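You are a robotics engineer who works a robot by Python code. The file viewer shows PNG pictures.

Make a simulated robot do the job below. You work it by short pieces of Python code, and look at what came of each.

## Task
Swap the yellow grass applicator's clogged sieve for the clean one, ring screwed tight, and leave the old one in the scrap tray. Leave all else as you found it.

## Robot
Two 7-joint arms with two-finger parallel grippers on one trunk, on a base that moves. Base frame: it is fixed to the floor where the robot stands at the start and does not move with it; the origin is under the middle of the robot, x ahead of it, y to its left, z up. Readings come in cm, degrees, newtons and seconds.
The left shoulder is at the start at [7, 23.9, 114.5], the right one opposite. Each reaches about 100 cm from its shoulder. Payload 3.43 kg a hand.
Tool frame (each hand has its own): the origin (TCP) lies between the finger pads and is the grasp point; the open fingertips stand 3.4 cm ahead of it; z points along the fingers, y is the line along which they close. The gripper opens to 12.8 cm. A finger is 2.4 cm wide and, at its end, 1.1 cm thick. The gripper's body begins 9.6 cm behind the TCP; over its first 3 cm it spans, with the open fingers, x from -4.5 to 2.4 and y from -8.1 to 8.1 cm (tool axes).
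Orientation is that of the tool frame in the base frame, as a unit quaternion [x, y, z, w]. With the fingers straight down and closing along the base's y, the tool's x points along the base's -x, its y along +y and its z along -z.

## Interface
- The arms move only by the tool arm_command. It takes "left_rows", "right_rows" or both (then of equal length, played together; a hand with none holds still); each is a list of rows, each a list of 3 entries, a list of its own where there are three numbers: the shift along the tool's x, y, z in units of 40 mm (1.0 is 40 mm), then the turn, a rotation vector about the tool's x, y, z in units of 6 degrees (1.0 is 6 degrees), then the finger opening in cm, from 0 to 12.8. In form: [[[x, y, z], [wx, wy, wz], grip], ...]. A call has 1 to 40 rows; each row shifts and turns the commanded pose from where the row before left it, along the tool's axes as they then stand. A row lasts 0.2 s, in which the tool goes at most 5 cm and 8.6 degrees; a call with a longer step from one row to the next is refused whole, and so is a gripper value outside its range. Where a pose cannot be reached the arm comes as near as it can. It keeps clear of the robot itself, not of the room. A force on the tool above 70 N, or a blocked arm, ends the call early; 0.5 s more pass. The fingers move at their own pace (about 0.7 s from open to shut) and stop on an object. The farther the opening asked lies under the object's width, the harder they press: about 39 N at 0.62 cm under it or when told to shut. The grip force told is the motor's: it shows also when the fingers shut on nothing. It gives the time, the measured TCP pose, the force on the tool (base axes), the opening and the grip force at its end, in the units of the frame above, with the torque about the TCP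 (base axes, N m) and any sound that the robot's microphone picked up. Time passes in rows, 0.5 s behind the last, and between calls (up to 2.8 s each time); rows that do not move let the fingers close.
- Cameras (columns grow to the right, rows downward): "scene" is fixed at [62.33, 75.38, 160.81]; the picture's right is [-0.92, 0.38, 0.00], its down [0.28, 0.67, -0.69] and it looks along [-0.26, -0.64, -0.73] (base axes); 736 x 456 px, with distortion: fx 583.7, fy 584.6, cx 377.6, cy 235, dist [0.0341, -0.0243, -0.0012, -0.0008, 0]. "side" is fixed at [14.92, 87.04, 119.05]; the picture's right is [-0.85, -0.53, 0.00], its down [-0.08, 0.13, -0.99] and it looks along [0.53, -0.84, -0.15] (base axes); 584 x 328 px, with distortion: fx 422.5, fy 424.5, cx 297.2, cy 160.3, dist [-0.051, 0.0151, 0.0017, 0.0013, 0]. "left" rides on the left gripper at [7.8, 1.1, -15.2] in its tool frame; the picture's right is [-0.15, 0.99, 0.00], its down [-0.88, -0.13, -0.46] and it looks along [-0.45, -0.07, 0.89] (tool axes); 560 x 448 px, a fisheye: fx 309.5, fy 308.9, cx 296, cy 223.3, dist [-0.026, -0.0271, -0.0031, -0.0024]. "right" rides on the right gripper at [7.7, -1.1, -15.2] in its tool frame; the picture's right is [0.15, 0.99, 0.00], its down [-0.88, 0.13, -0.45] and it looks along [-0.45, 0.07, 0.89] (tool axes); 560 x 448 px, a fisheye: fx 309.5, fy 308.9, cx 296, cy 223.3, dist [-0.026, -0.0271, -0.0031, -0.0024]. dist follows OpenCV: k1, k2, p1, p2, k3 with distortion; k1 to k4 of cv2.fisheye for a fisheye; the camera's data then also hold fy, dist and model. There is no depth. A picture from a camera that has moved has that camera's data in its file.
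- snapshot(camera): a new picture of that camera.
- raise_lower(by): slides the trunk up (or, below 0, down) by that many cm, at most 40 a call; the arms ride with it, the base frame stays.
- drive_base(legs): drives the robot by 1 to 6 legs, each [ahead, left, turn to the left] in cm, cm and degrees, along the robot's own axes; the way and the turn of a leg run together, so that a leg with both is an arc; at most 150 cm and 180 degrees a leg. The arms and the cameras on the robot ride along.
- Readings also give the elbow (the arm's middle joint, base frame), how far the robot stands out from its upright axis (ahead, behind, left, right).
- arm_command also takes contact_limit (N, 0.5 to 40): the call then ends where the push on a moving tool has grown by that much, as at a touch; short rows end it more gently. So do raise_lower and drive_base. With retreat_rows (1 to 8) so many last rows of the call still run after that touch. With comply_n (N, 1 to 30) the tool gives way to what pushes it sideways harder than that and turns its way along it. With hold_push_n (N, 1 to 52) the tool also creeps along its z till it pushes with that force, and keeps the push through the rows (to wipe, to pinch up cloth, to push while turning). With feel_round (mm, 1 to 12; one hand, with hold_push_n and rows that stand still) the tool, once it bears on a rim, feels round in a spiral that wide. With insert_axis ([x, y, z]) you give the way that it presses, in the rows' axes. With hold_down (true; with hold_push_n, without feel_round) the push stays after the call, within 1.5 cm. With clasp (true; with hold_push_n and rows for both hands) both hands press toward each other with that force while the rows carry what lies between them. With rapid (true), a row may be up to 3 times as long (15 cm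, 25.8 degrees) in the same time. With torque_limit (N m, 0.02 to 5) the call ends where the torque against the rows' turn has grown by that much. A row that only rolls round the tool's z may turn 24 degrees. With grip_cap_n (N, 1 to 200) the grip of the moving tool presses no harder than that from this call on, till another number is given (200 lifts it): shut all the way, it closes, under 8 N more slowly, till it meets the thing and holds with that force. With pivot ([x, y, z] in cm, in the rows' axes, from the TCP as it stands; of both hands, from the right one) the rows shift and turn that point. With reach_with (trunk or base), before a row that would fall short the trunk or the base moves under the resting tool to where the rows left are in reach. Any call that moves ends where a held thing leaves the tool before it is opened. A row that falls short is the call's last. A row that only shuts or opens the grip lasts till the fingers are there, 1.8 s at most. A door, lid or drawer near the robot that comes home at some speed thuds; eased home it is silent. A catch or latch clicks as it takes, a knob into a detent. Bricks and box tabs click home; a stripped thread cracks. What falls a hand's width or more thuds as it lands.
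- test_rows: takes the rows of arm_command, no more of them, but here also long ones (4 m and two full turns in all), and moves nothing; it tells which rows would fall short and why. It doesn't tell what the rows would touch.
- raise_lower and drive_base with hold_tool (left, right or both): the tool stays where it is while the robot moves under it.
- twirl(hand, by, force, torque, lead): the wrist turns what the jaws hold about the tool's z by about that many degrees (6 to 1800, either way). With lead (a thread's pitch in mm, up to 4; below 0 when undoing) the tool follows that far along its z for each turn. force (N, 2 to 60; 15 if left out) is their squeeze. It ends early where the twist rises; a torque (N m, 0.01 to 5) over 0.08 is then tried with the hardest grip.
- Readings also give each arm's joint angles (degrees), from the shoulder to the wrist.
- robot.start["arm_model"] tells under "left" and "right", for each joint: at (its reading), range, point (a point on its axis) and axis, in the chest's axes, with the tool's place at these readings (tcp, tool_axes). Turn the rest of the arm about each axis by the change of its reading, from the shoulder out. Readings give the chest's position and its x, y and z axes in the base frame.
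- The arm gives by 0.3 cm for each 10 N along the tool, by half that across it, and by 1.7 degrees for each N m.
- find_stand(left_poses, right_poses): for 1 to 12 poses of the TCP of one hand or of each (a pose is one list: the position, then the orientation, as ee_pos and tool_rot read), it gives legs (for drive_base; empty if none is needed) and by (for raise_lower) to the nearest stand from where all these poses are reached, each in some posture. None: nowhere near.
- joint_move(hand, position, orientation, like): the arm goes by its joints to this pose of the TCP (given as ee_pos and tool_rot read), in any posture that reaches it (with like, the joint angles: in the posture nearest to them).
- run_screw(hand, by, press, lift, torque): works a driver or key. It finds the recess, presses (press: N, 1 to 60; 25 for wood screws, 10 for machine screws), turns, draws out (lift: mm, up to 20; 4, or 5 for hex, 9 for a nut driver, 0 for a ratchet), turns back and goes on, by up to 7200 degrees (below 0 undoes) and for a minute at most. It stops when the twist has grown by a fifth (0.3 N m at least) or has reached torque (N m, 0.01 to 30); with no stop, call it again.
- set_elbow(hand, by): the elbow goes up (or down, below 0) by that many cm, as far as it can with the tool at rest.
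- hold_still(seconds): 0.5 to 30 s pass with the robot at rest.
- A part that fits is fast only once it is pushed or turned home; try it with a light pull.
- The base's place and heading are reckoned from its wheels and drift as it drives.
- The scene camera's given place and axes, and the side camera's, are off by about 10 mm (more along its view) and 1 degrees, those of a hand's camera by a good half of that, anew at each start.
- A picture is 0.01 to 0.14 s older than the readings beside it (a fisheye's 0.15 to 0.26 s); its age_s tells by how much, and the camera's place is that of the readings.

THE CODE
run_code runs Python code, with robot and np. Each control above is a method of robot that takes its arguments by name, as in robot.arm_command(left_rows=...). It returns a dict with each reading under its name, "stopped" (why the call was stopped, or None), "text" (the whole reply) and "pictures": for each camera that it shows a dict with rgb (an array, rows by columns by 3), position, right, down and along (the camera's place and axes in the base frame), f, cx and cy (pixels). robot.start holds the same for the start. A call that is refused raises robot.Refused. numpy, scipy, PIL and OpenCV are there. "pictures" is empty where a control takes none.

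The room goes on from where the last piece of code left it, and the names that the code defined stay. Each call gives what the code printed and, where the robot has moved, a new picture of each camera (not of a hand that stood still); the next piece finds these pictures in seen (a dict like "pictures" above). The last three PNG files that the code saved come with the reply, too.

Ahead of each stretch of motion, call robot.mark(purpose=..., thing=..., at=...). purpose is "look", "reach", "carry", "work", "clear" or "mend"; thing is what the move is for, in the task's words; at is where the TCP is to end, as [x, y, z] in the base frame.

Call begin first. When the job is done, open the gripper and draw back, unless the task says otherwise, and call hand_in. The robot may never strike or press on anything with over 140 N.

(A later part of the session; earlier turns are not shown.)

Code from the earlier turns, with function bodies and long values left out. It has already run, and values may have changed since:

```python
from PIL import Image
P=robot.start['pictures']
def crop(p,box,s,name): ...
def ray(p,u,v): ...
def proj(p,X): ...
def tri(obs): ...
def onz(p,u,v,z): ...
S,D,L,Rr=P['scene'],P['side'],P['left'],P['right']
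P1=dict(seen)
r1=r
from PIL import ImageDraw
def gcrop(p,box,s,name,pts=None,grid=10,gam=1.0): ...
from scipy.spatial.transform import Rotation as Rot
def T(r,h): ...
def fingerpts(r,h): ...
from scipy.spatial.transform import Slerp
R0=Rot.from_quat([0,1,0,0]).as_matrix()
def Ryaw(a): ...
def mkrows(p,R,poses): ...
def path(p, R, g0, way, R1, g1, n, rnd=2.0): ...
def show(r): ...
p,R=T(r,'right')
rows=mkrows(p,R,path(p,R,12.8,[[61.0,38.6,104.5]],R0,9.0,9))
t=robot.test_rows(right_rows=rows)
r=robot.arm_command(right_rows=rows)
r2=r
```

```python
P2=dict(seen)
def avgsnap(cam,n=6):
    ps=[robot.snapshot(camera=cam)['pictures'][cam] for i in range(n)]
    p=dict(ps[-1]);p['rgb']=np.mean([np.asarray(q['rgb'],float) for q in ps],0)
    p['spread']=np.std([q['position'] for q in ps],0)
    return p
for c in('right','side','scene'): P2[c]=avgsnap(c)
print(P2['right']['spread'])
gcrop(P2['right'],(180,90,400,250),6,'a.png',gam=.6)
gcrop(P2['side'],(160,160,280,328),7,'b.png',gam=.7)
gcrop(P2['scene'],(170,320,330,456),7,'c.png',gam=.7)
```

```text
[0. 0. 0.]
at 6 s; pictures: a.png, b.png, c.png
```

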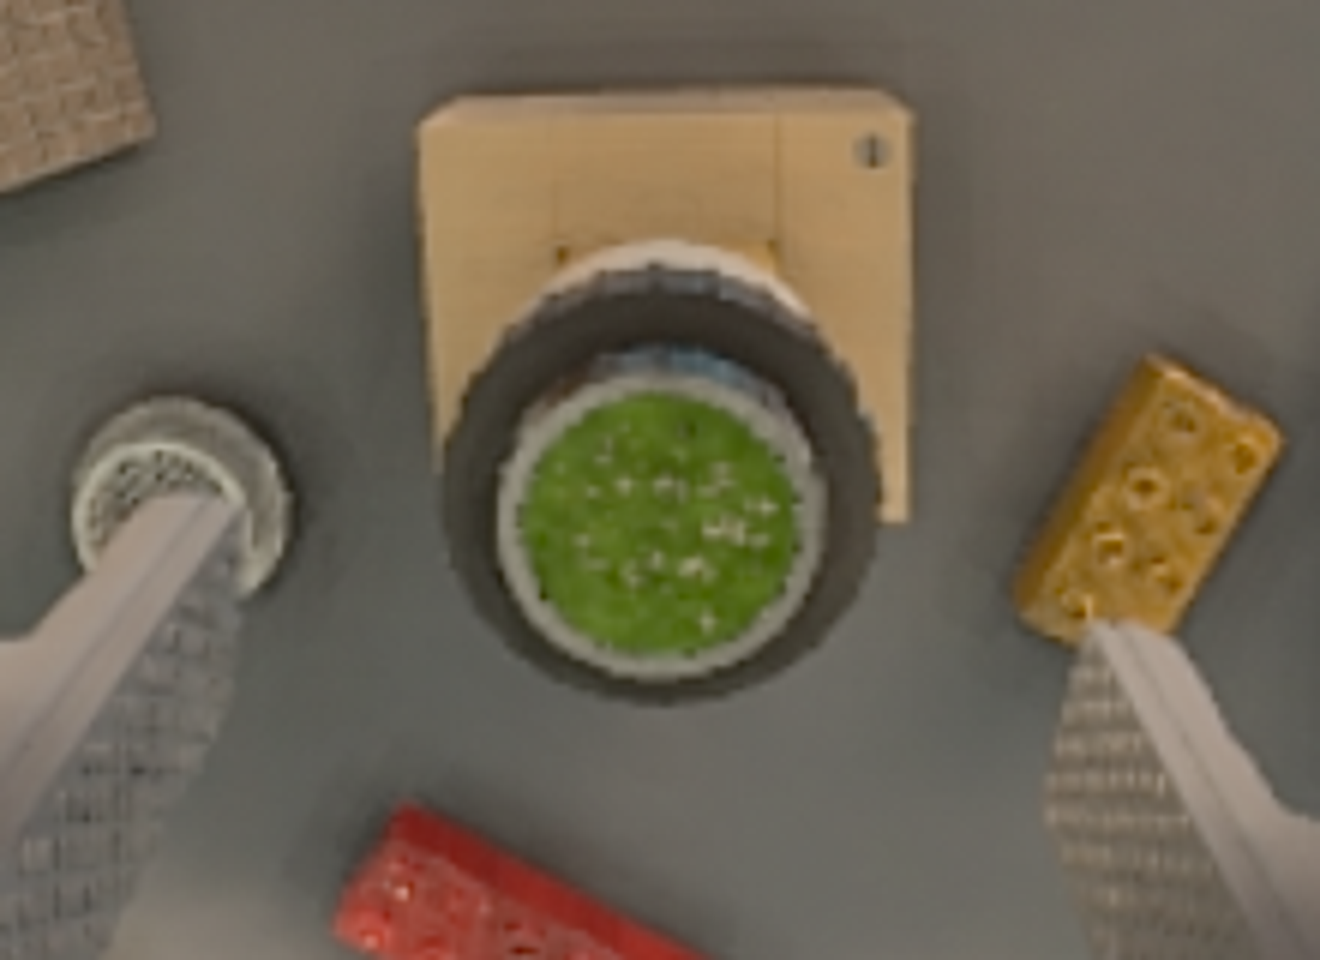

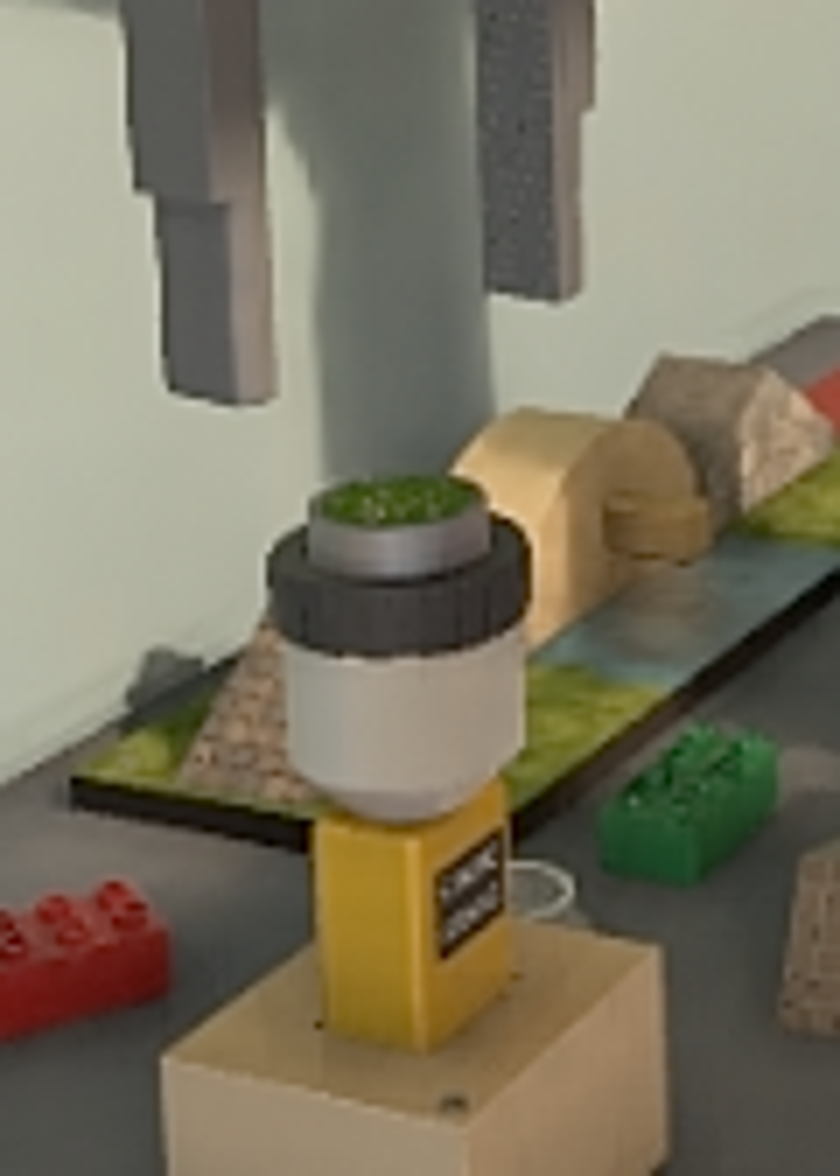

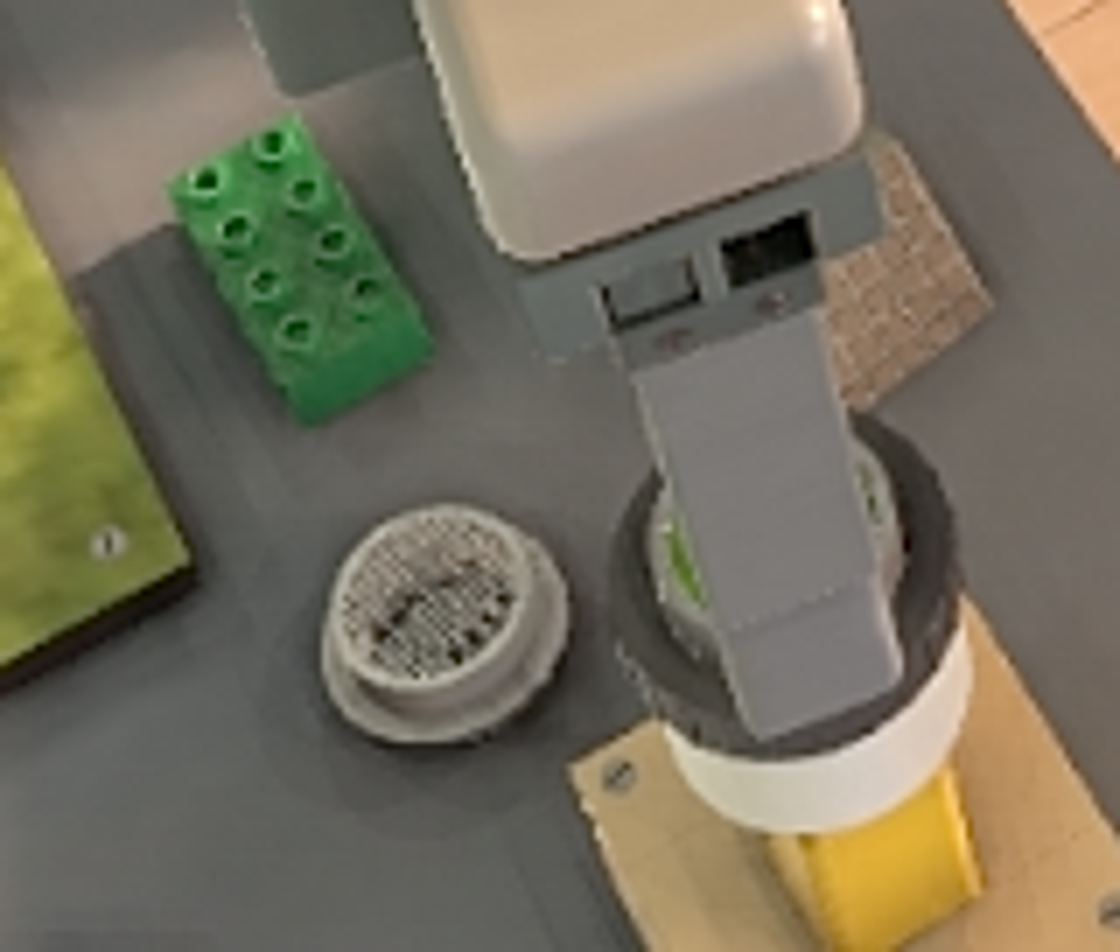

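```python
def multi(items,name,s=8,gam=.6,cols=4):
    ims=[]
    for p,(u,v),h in items:
        a=np.asarray(p['rgb']).astype(float);a=(255*(a/255)**gam).clip(0,255).astype(np.uint8)
        im=Image.fromarray(a).crop((u-h,v-h,u+h,v+h)).resize((2*h*s,2*h*s),Image.BICUBIC);ims.append(im)
    W=ims[0].width
    out=Image.new('RGB',(W*min(cols,len(ims)),W*((len(ims)+cols-1)//cols)))
    for i,im in enumerate(ims): out.paste(im,(W*(i%cols),W*(i//cols)))
    out.save(name)
P1['left']=avgsnap('left')
multi([(P['right'],(185,188),25),(P['right'],(390,212),25),(P2['right'],(212,188),25),(P2['right'],(362,210),25),(P1['left'],(190,225),25),(P1['left'],(410,195),25)],'a.png',s=8,cols=3)
gcrop(P2['right'],(95,70,255,200),7,'b.png',gam=.6)
gcrop(P2['right'],(390,100,560,290),6,'c.png',gam=.6)
```

```text
at 6 s; pictures: a.png, b.png, c.png
```

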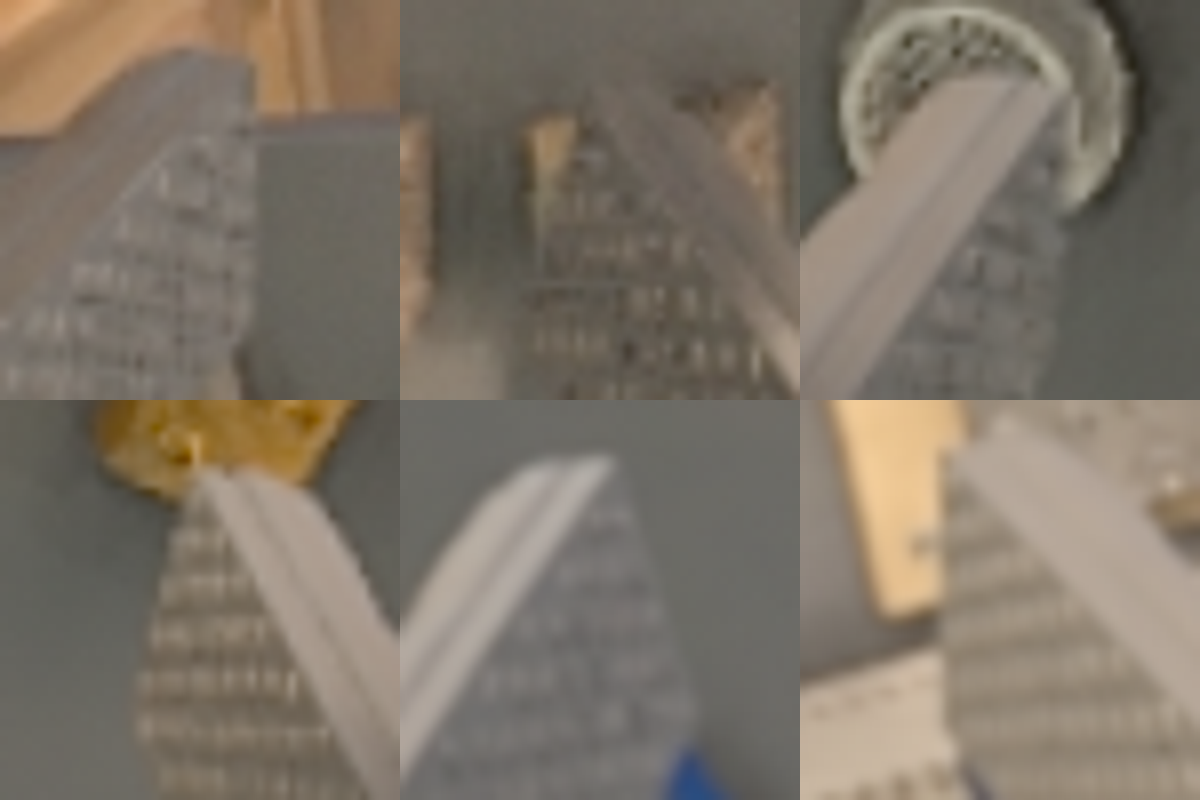

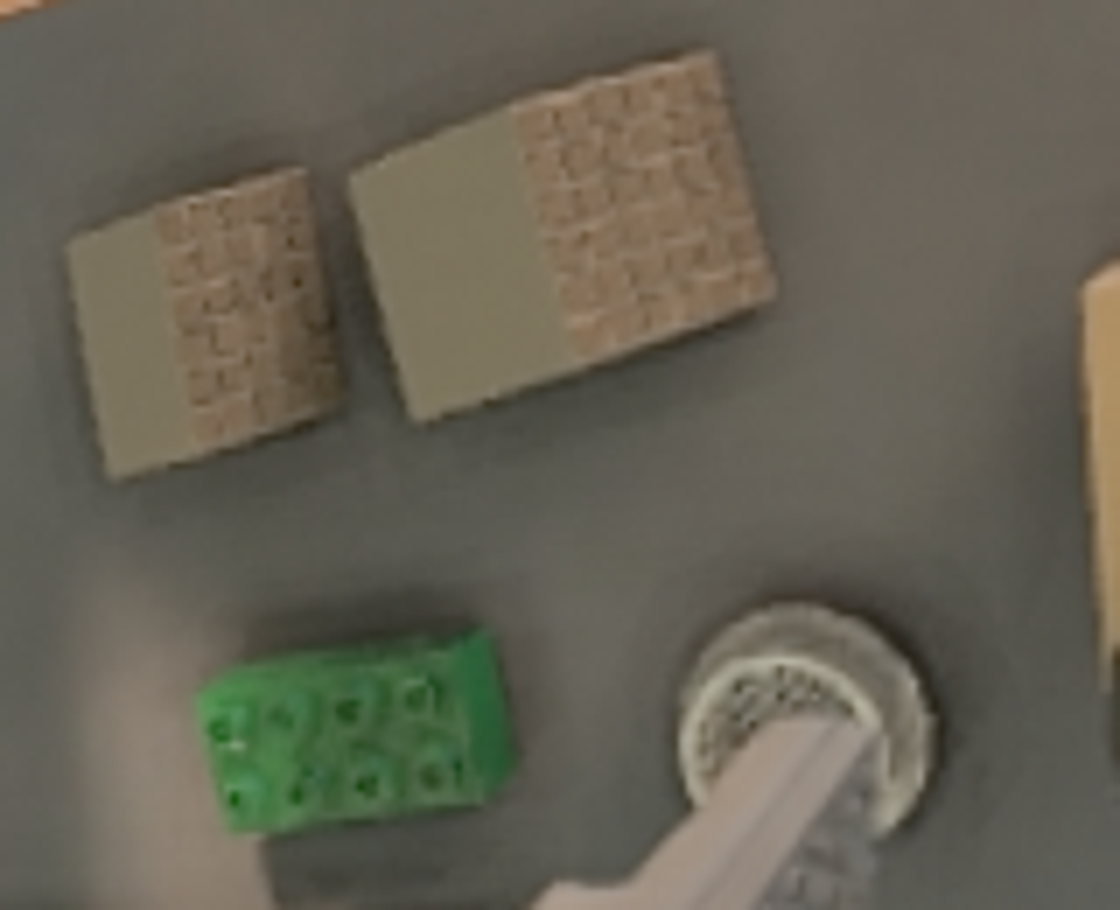

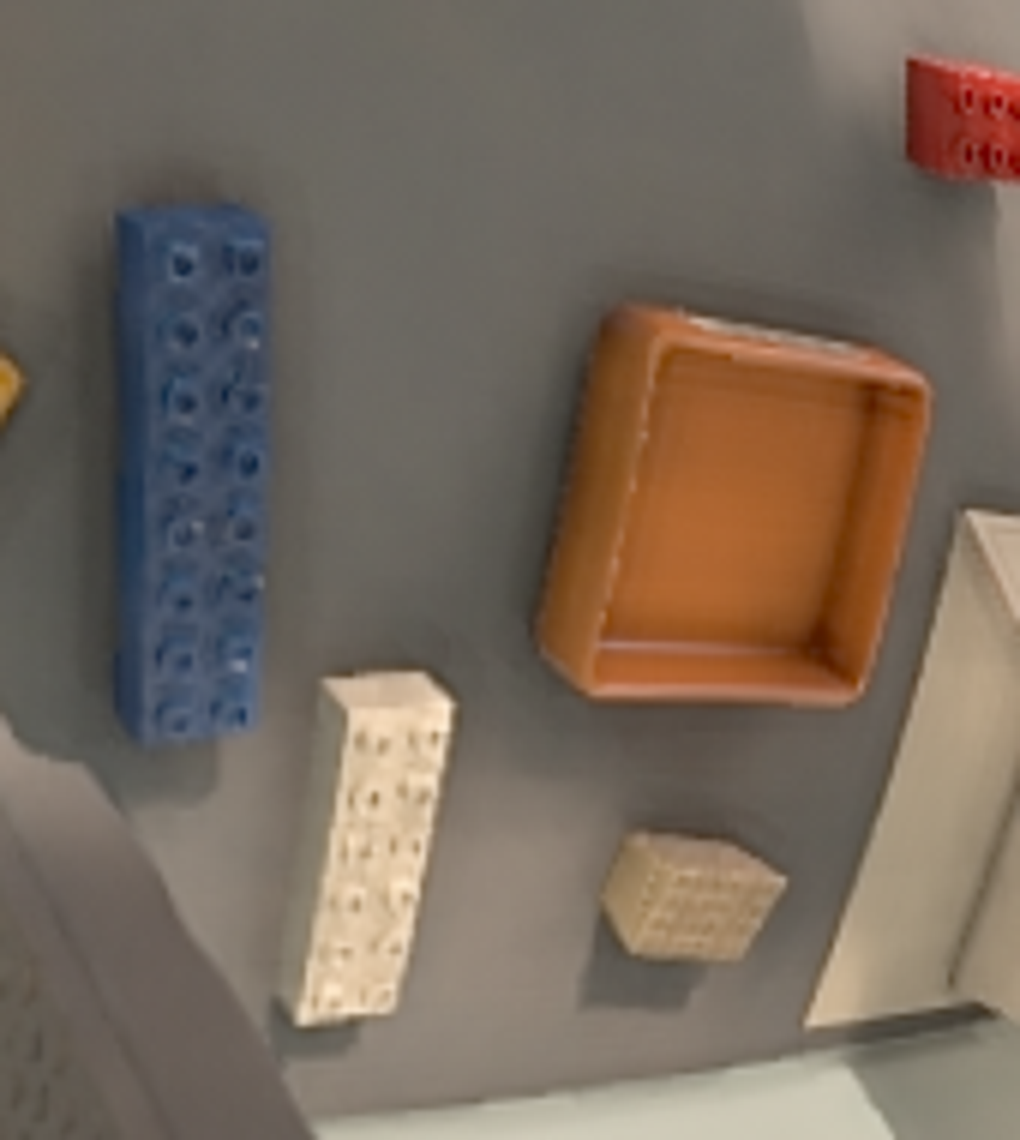

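```python
from scipy.optimize import least_squares
def px(box,s): return lambda X,Y:(box[0]+X/s-.5,box[1]+Y/s-.5)
def camR(p):
    M=np.array([p['right'],p['down'],p['along']],float).T
    U,_,V=np.linalg.svd(M);return U@V
# nominal mounts
MN={}
for h,sg in(('right',-1),('left',1)):
    a=np.array([-0.4505,-sg*0.0675,0.8902]);rt=np.array([-sg*0.1468,0.9892,0]);a/=np.linalg.norm(a);rt-=a*(a@rt);rt/=np.linalg.norm(rt)
    MN[h]=(np.array([7.75 if h=='left' else 7.72,sg*1.13,-15.18]),np.array([rt,np.cross(a,rt),a]).T)
def handpose(r,h,pic):
    p,R=T(r,h)
    if pic is None: return p,R
    t,M=MN[h];R2=camR(pic)@M.T;Rm=Rot.from_matrix([R,R2]).mean().as_matrix()
    return (p+np.array(pic['position'])-Rm@t)/2,Rm
r0=robot.start
poses={'R0':handpose(r0,'right',P['right']),'L0':handpose(r0,'left',P['left']),'R1':handpose(r1,'right',P1['right']),'L1':handpose(r1,'left',P1['left']),'R2':handpose(r2,'right',P2['right'])}
for k,(a,b) in poses.items(): print(k,a.round(2),Rot.from_matrix(b@R0.T).as_rotvec(degrees=True).round(2))
width={'R0':12.8,'L0':12.8,'R1':12.8,'L1':12.8,'R2':8.97}
OBS=[];FOB=[]
def ob(view,f,sig=0.6,**kw):
    for k,v in kw.items(): OBS.append((view,k,np.array(f(*v)),sig))
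ob('S',px((170,290),5),A=(797,801),old=(551,524),st1=(566,199),st2=(438,295),st3=(712,368),su1=(473,57),su2=(338,133))
ob('S',px((170,320),7),B=(619,776),C=(108,543),clean=(431,598),Fbr=(568,768),G=(192,565),g1=(205,180),g2=(273,145),g3=(297,330),g4=(366,287))
ob('S',px((0,130),3),H=(290,972),C2=(309,935))
ob('D',px((160,160),7),A=(455,1104),old=(398,502),Ffl=(466,1128),Ffr=(660,948),Fbl=(163,1058),H=(72,778))
ob('R0',px((400,170),6),sig=.8,A=(498,374),old=(560,663),Ffr=(305,358),Ffl=(521,352))
ob('L0',px((170,130),3),sig=.9,A=(338,391),old=(281,603),C=(138,568),clean=(170,513),Fbl=(390,488),G=(147,550),H=(228,677),w1=(716,546),w2=(755,536),st3=(121,398))
ob('R1',px((160,150),5),A=(927,160),B=(701,345),C=(373,452),old=(851,425),clean=(502,346),Ffl=(951,146),Fbr=(681,362),G=(404,421),C2=(407,688),st2=(302,170),st1=(264,42),su1=(86,58))
ob('R1',px((60,150),3),sig=.8,H=(565,428),bk=(1368,194))
ob('R2',px((180,90),6),A=(873,151),old=(660,524),Ffl=(914,115),Ffr=(419,127),Fbl=(908,521))
ob('R2',px((95,70),7),st1=(347,177),st2=(418,425),st3=(715,50),su1=(66,245),su2=(113,483),g1=(237,795),g2=(225,725),g3=(430,775),g4=(418,695))
ob('R2',px((390,100),6),sig=.8,w1=(299,1026),w2=(394,1012),bk=(967,512),t1=(660,332),t2=(930,378),t3=(860,703),t4=(587,697))
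ob('L1',px((160,130),4),sig=.9,w1=(402,746),w2=(446,733),bk=(770,346),t1=(355,400),t2=(631,312),t3=(684,508),t4=(432,576))
ob('L1',px((60,150),3),sig=1.5,old=(76,487))
def fo(view,pose,f,lst,sig=.7):
    for (sx,sy,outer),(X,Y) in lst: FOB.append((view,pose,sx,sy,outer,np.array(f(X,Y)),sig))
fo('D','R2',px((160,160),7),[((-1,1,1),(165,394)),((1,1,1),(238,406)),((1,1,0),(274,400)),((-1,-1,0),(485,291)),((1,-1,0),(556,301)),((1,-1,1),(582,295))])
fo('S','R2',px((170,320),7),[((-1,1,1),(755,743)),((1,1,1),(907,682))],sig=1)
fo('S','R1',px((280,100),5),[((-1,1,1),(372,868)),((1,1,1),(484,834)),((-1,-1,0),(150,446)),((1,-1,0),(252,417))],sig=1)
fo('D','R1',px((0,0),4),[((-1,1,1),(1058,486)),((1,1,1),(1109,488)),((1,1,0),(1128,488)),((-1,-1,0),(1261,466)),((1,-1,0),(1310,468))])
fo('D','L1',px((0,0),4),[((-1,-1,0),(228,854)),((1,-1,0),(306,874)),((1,-1,1),(364,858))],sig=1.5)
fo('R0','R0',px((160,163),8),[((1,-1,0),(256,62)),((-1,-1,0),(254,325))])
fo('R0','R0',px((365-50,187),8),[((1,1,0),(590,85))],sig=1.2)
fo('R2','R2',px((187-100,163),8),[((1,-1,0),(1073,88))])
fo('R2','R2',px((180,90),6),[((-1,-1,0),(228,700))],sig=1.2)
fo('R2','R2',px((337,185-50),8),[((1,1,0),(193,472)),((-1,1,0),(134,722))])
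fo('L1','L1',px((165-50,200-50),8),[((1,-1,0),(616,456)),((-1,-1,0),(699,712))])
fo('L1','L1',px((385-100,170-50),8),[((1,1,0),(946,452)),((-1,1,0),(945,722))])
INTR={'S':S,'D':D,'R':Rr,'L':L}
def cproj(k,c):
    p=INTR[k];x,y=c[0]/c[2],c[1]/c[2];d=p['dist']
    if p['model']=='fisheye':
        rr=np.hypot(c[0],c[1]);th=np.arctan2(rr,c[2]);td=th*(1+d[0]*th**2+d[1]*th**4+d[2]*th**6+d[3]*th**8)
        x,y=c[0]/rr*td,c[1]/rr*td
    else:
        r2_=x*x+y*y;f=1+d[0]*r2_+d[1]*r2_**2
        x,y=x*f+2*d[2]*x*y+d[3]*(r2_+2*x*x),y*f+d[2]*(r2_+2*y*y)+2*d[3]*x*y
    return np.array([p['f']*x+p['cx'],p['fy']*y+p['cy']])
def rv(v): return Rot.from_rotvec(np.radians(v)).as_matrix()
INIT={}
def solve(verbose=True):
    names=sorted({o[1] for o in OBS});pn=list(poses)
    def unpack(x):
        m={k:x[6*i:6*i+6] for i,k in enumerate('SDRL')};od=x[24:27];fg=x[27:30]
        pe={k:x[30+6*i:36+6*i] for i,k in enumerate(pn)};o=30+6*len(pn)
        return m,od,fg,pe,{k:x[o+3*i:o+3*i+3] for i,k in enumerate(names)}
    def cams(m,od,pe):
        H={};C={}
        for k in pn:
            p,R=poses[k];p=p+pe[k][:3];R=rv(pe[k][3:])@R
            if k[1:]=='0':
                Q=rv([0,0,od[2]]);p=Q@p+[od[0],od[1],0];R=Q@R
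            H[k]=(p,R);t,M=MN['right' if k[0]=='R' else 'left']
            C[k]=(p+R@(t+M@m[k[0]][:3]),R@M@rv(m[k[0]][3:]))
        for k in 'SD':
            M=camR(INTR[k]);C[k]=(INTR[k]['position']+M@m[k][:3],M@rv(m[k][3:]))
        return H,C
    def res(x,det=False):
        m,od,fg,pe,X=unpack(x);H,C=cams(m,od,pe);out=[];info=[]
        for v,k,uv,s in OBS:
            c,M=C[v];e=cproj(v[0],M.T@(X[k]-c))-uv;out+=list(e/s);info.append((v,k,e))
        for v,k,sx,sy,o,uv,s in FOB:
            p,R=H[k];q=p+R@np.array([sx*(1.2+fg[1]),sy*(width[k]/2+fg[0]+o*(1.1+fg[2])),3.4])
            c,M=C[v];e=cproj(v[0],M.T@(q-c))-uv;out+=list(e/s);info.append((v,(k,sx,sy,o),e))
        if det: return info
        for k in 'SD': out+=list(m[k]/[1,1,1.8,1,1,1])
        for k in 'RL': out+=list(m[k]/[.6,.6,1.1,.6,.6,.6])
        out+=list(od/[.6,.6,.5])+list(fg/[.1,.06,.1])
        for k in pn: out+=list(pe[k]/[.07,.07,.07,.12,.12,.12])
        return np.array(out)
    x0=np.r_[np.zeros(30+6*len(pn)),np.concatenate([INIT.get(k,[63,40,84.]) for k in names])]
    s=least_squares(res,x0,loss='soft_l1',f_scale=1.5)
    m,od,fg,pe,X=unpack(s.x);H,C=cams(m,od,pe);INIT.update(X)
    cov=np.linalg.inv(s.jac.T@s.jac);sd=unpack(np.sqrt(np.diag(cov)))
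    if verbose:
        print('cost',s.cost,len(s.fun)-len(s.x))
        for k in m: print(k,m[k].round(2),sd[0][k].round(2))
        print('odo',od.round(2),'finger',fg.round(2))
        for k in X: print(k,X[k].round(2),sd[4][k].round(2))
        for v,k,e in res(s.x,True):
            if np.linalg.norm(e)>1.2: print('res',v,k,e.round(1))
    return m,X,H,C,pe
mm,XX,HH,CC,PE=solve()
```

```text
R0 [ 44.28   0.37 118.44] [ 0.01  0.03 -0.01]
L0 [ 36.13  47.74 114.63] [-0.04  0.19  0.01]
R1 [ 49.28  31.56 118.45] [-0.09  0.05 -0.23]
L1 [ 41.28  78.9  114.68] [-0.12  0.1  -0.17]
R2 [ 60.7   38.57 104.67] [-0.17 -0.19 -0.13]
cost 70.75698498918555 140
S [-0.19  0.49  1.18  0.43 -0.36  1.21] [0.33 0.33 0.32 0.28 0.28 0.23]
D [ 0.13  0.36  1.15 -0.1   0.07  0.48] [0.23 0.17 0.24 0.16 0.2  0.25]
R [ 0.2   0.17  0.29  0.43  0.68 -0.02] [0.08 0.1  0.13 0.28 0.22 0.15]
L [-0.13 -0.6   1.67 -0.13  0.1   0.52] [0.11 0.09 0.13 0.26 0.28 0.17]
odo [-0.13 -0.4  -0.09] finger [ 0.07 -0.05 -0.1 ]
A [56.62 41.7  85.46] [0.14 0.1  0.16]
B [64.4  35.33 85.35] [0.17 0.14 0.26]
C [73.04 23.57 80.89] [0.23 0.2  0.32]
C2 [84.88 25.59 80.75] [0.28 0.22 0.36]
Fbl [63.66 43.65 85.47] [0.16 0.11 0.18]
Fbr [65.24 34.73 85.24] [0.17 0.14 0.26]
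Ffl [55.84 42.33 85.48] [0.15 0.11 0.16]
Ffr [57.39 33.42 85.37] [0.15 0.12 0.18]
G [71.53 24.71 80.72] [0.22 0.2  0.32]
H [85.76 27.23 81.05] [0.28 0.21 0.28]
bk [57.92 86.   80.75] [0.25 0.26 0.39]
clean [67.02 28.3  82.1 ] [0.2  0.17 0.29]
g1 [69.33 15.97 81.71] [0.24 0.33 0.46]
g2 [67.71 15.89 81.99] [0.23 0.35 0.49]
g3 [68.24 20.89 82.14] [0.22 0.26 0.41]
g4 [66.57 20.67 82.35] [0.21 0.28 0.44]
old [60.52 38.52 97.46] [0.09 0.08 0.11]
st1 [56.46 18.81 82.3 ] [0.18 0.22 0.36]
st2 [61.18 20.49 82.06] [0.19 0.21 0.34]
st3 [54.11 26.51 82.6 ] [0.19 0.74 1.37]
su1 [57.67 12.18 82.42] [0.19 0.28 0.39]
su2 [62.49 13.77 82.83] [0.21 0.45 0.6 ]
t1 [56.33 68.32 82.94] [0.21 0.2  0.3 ]
t2 [54.57 80.2  82.31] [0.23 0.22 0.36]
t3 [64.3  81.37 82.69] [0.26 0.24 0.36]
t4 [65.88 69.72 83.05] [0.23 0.22 0.31]
w1 [77.29 65.55 81.85] [0.31 0.22 0.34]
w2 [76.23 68.18 82.42] [0.3  0.23 0.33]
res S st3 [-0.1 -1.6]
res L0 st3 [-12.2 -12.2]
res R2 st3 [3.3 1.3]
res S ('R1', -1, -1, 0) [ 1.1 -0.5]
at 6 s; pictures: none, as the robot has not moved
```

```python
OBS[:]=[o for o in OBS if not(o[0]=='L0' and o[1]=='st3')]
mm,XX,HH,CC,PE=solve(False)
for k in('old','clean','A','st3'): print(k,XX[k].round(2))
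def vproj(v,X,C=None):
    c,M=CC[v] if C is None else C
    return np.array([cproj(v[0],M.T@(x-c)) for x in np.atleast_2d(X)])
def circ(c,rad,z,n=40): 
    a=np.linspace(0,2*np.pi,n,endpoint=False);return np.c_[c[0]+rad*np.cos(a),c[1]+rad*np.sin(a),np.full(n,z)]
c=XX['old'];k=XX['clean']
pts=np.vstack([circ(c,2.0,97.46),circ(c,2.0,96.3),circ(c,2.9,96.3),circ(c,2.9,94.6)])
pk=np.vstack([circ(k,2.0,82.1),circ(k,2.5,80.7)])
gcrop(P2['side'],(185,215,250,290),14,'a.png',pts=vproj('D',pts),gam=.7)
gcrop(P2['right'],(180,120,340,220),8,'b.png',pts=vproj('R2',np.vstack([pts,pk])),gam=.6)
gcrop(P1['scene'],(205,365,320,450),10,'c.png',pts=vproj('S',np.vstack([pts,pk])),gam=.7)
```

```text
old [60.51 38.53 97.45]
clean [67.02 28.31 82.05]
A [56.59 41.72 85.44]
st3 [53.94 25.28 80.13]
at 6 s; pictures: a.png, b.png, c.png
```

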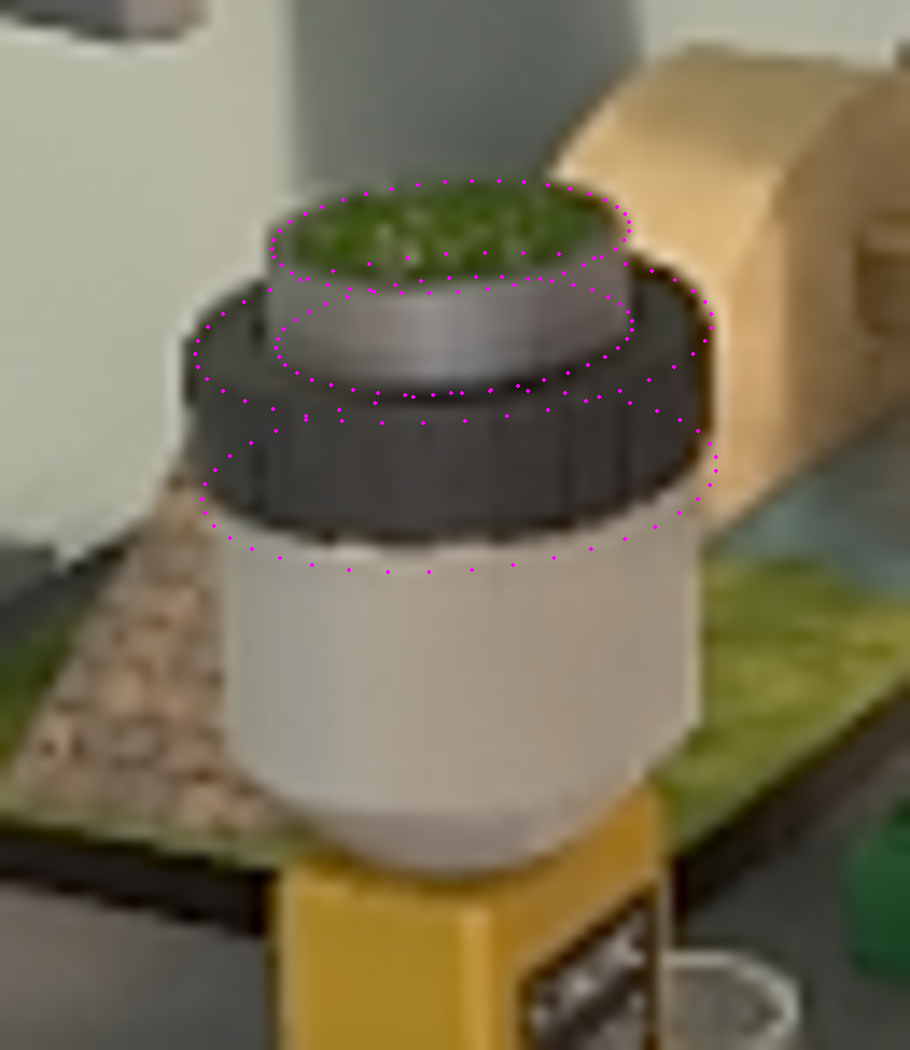

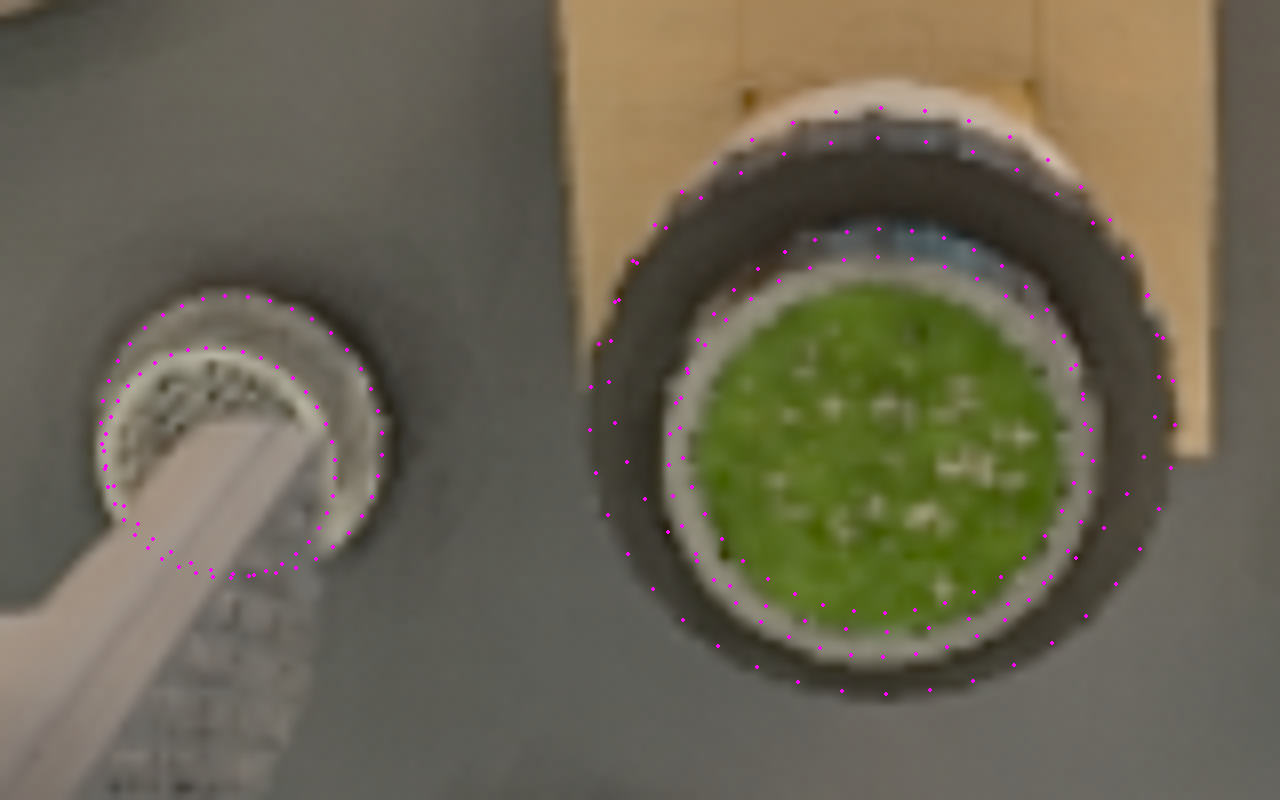

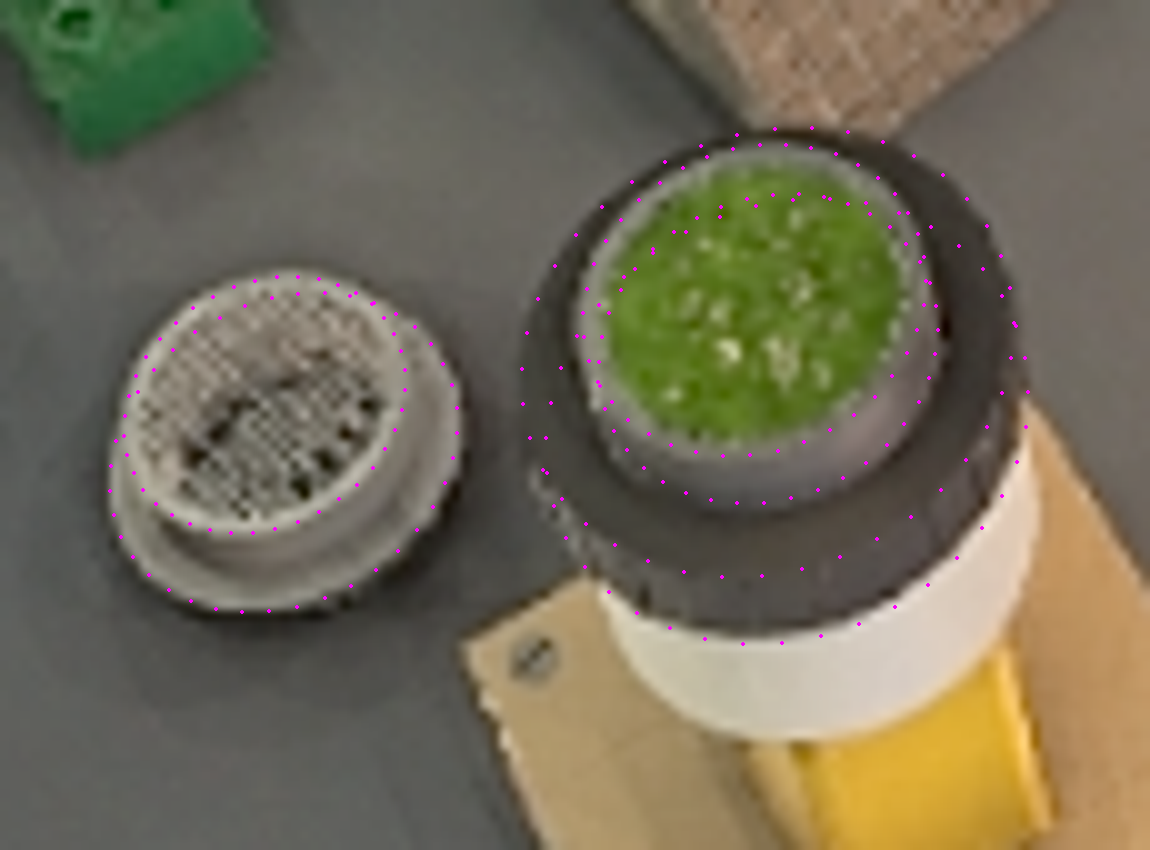

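```python
p,R=HH['R2']
tgt=np.array([60.51,38.53,98.4])
rows=mkrows(p,R,path(p,R,9.0,[tgt],Ryaw(-90),7.6,15))
robot.mark(purpose="reach",thing="the grass applicator's ring",at=list(map(float,tgt)))
r=robot.arm_command(right_rows=rows);print(r['text']);r3=r
P3={c:avgsnap(c,4) for c in('right','side','scene')}
poses['R3']=handpose(r3,'right',P3['right']);width['R3']=r3['right_width']
print(poses['R3'][0].round(2),Rot.from_matrix(poses['R3'][1]@Ryaw(-90).T).as_rotvec(degrees=True).round(2))
gcrop(P3['right'],(190,100,400,280),6,'a.png',gam=.6)
gcrop(P3['side'],(170,200,270,310),9,'b.png',gam=.7)
```

```text
t: 9.9
left_ee_pos: [41.24, 79.04, 114.64]
left_tool_rot: [0.001, 1.0, -0.001, 0.0]
left_contact_force: [-0.3, -0.3, 0.1]
left_moment: [0.01, -0.01, 0.0]
left_width: 12.81
left_grasp_force: 0.0
left_joint angles: [13.6, 116.4, 7.7, 120.6, 123.5, -94.5, 30.6]
left_elbow: [10.74, 93.74, 133.97]
right_ee_pos: [60.54, 38.6, 98.39]
right_tool_rot: [0.705, 0.709, -0.002, -0.002]
right_contact_force: [-0.2, 0.5, 0.0]
right_moment: [0.01, -0.03, 0.02]
right_width: 7.65
right_grasp_force: 0.0
right_joint angles: [101.9, 7.3, -93.6, 92.7, -78.2, 87.3, -5.6]
right_elbow: [54.22, 5.39, 123.08]
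right joints allow a turn about the tool's z of: [210.0, -160.0]
trunk travel left (down, up): [-62.5, 31.5]
robot x, y, heading: [4.79, 31.36, -0.1]
stands out: [62.2, 29.9, 71.1, 31.8]
chest position: [5.29, 31.56, 114.3]
chest axes: [[1.0, -0.0025, -0.0032], [0.0025, 1.0, -0.0021], [0.0032, 0.0021, 1.0]]
[60.55 38.61 98.32] [0.03 0.33 0.24]
at 10 s; pictures: scene, right, side, a.png, b.png
```

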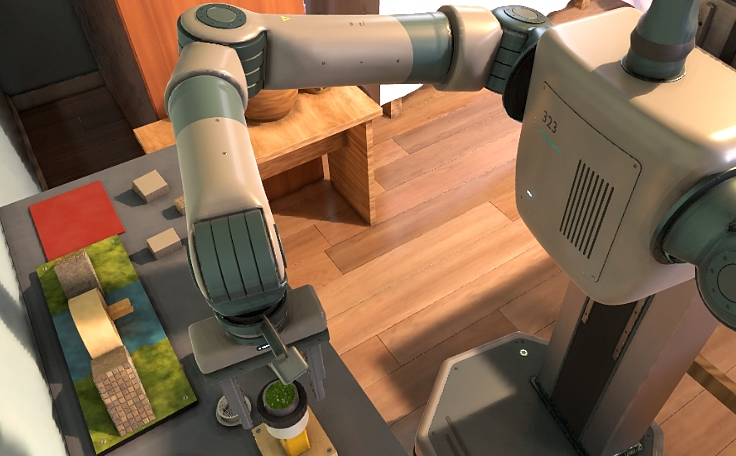

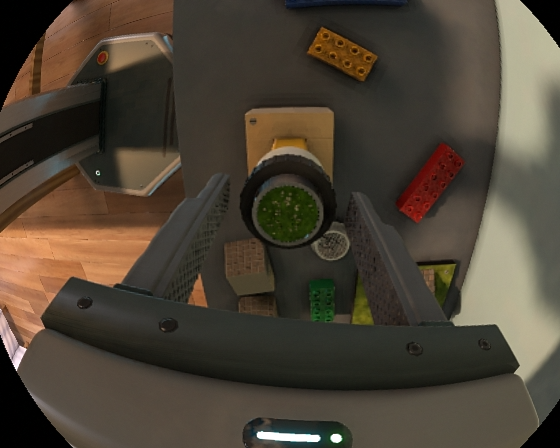

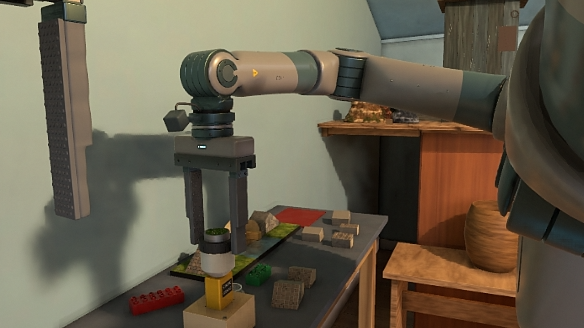

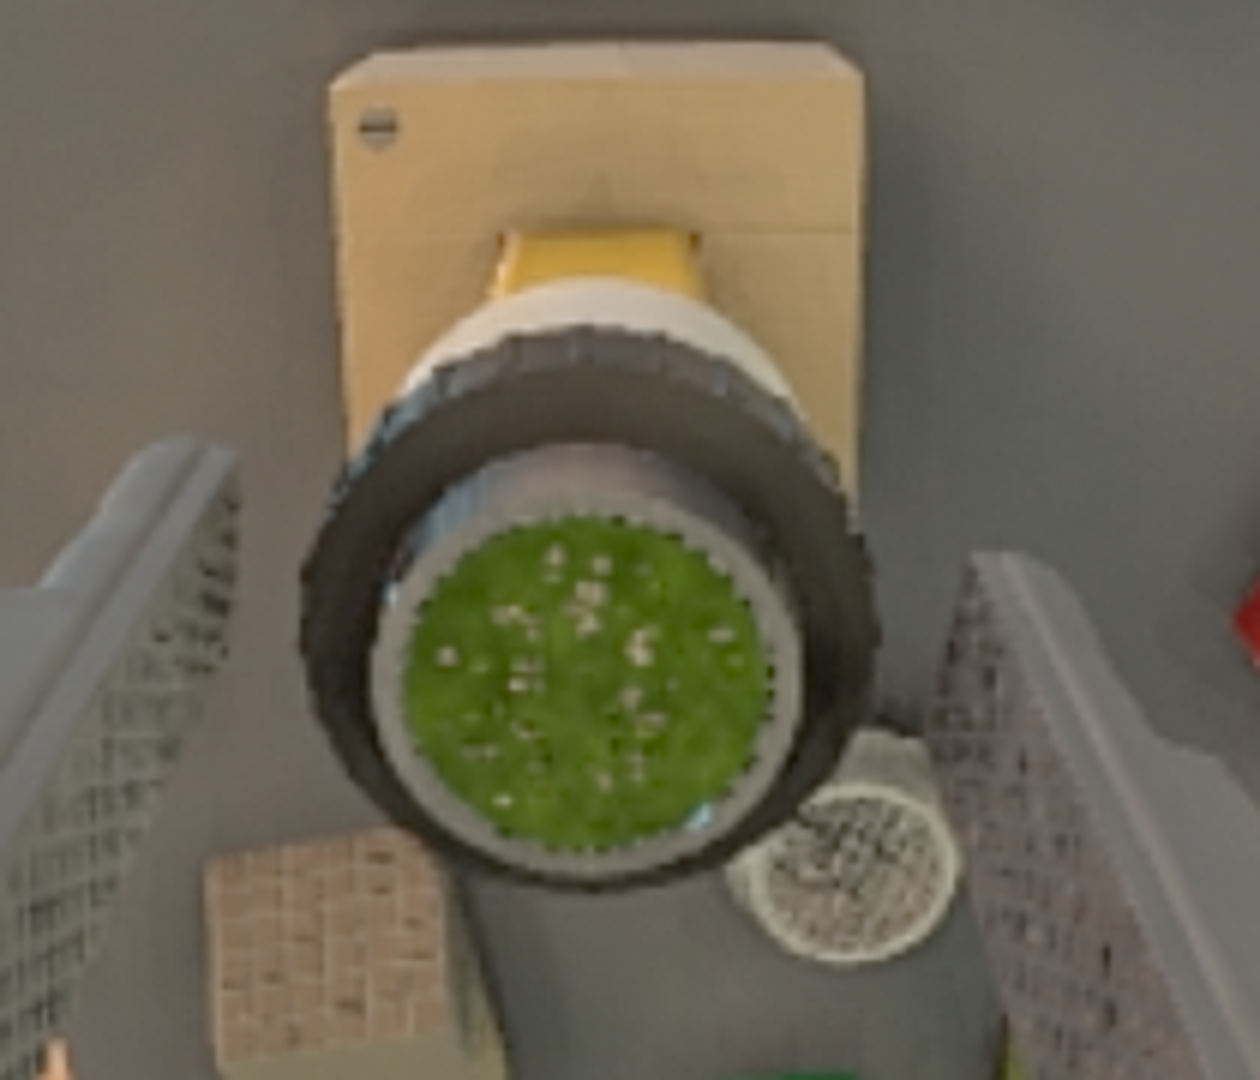

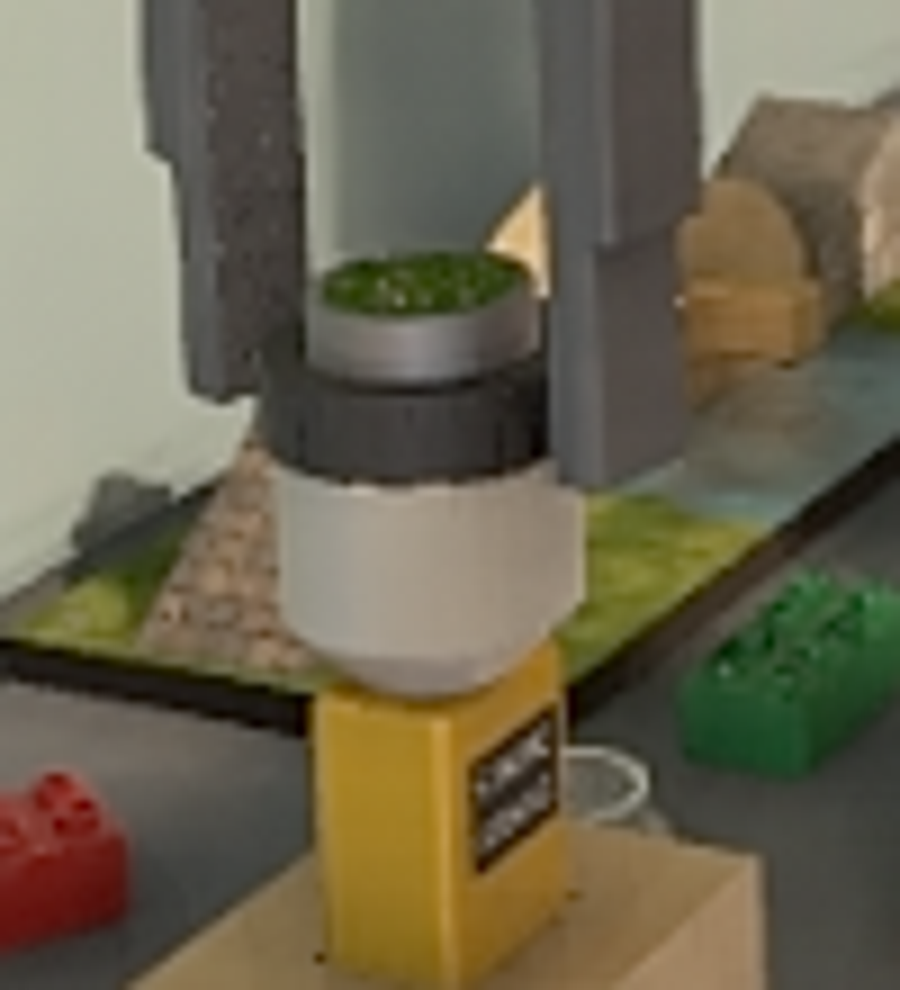

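```python
ob('R3',px((190,100),6),A=(378,128),old=(587,683),Ffl=(331,91),Fbl=(864,78),clean=(852,873))
fo('R3','R3',px((190,100),6),[((1,-1,0),(240,450)),((1,1,0),(973,555)),((-1,1,0),(925,740))],sig=.8)
fo('D','R3',px((170,200),9),[((1,-1,1),(606,492)),((-1,-1,1),(687,456)),((1,-1,0),(558,486)),((1,1,0),(222,403)),((1,1,1),(190,392))])
mm,XX,HH,CC,PE=solve(False)
for k in('old','clean','A'): print(k,XX[k].round(2))
print(mm['R'].round(2),{k:v.round(2) for k,v in PE.items()})
p,R=HH['R3'];print(p.round(2),'ring in tool',(R.T@(np.r_[XX['old'][:2],95.6]-p)).round(2))
c=XX['old']
pts=np.vstack([circ(c,2.05,c[2]),circ(c,2.92,c[2]-1.1)])
gcrop(P3['right'],(220,130,360,260),8,'a.png',pts=vproj('R3',pts),gam=.6)
```

```text
old [60.5  38.61 97.42]
clean [66.99 28.36 82.02]
A [56.56 41.8  85.43]
[ 0.2   0.24  0.22  0.6   0.72 -0.04] {'R0': array([-0.01,  0.01, -0.01,  0.  ,  0.02,  0.02]), 'L0': array([ 0.01, -0.01,  0.01, -0.02, -0.03,  0.  ]), 'R1': array([-0.04,  0.05,  0.03,  0.05,  0.1 ,  0.  ]), 'L1': array([-0.01, -0.  ,  0.  ,  0.02,  0.03, -0.01]), 'R2': array([ 0.05,  0.04, -0.05,  0.  , -0.1 , -0.01]), 'R3': array([ 0.01, -0.11,  0.01,  0.  ,  0.01,  0.02])}
[60.56 38.51 98.34] ring in tool [ 0.1  -0.04  2.74]
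at 10 s; pictures: a.png
```

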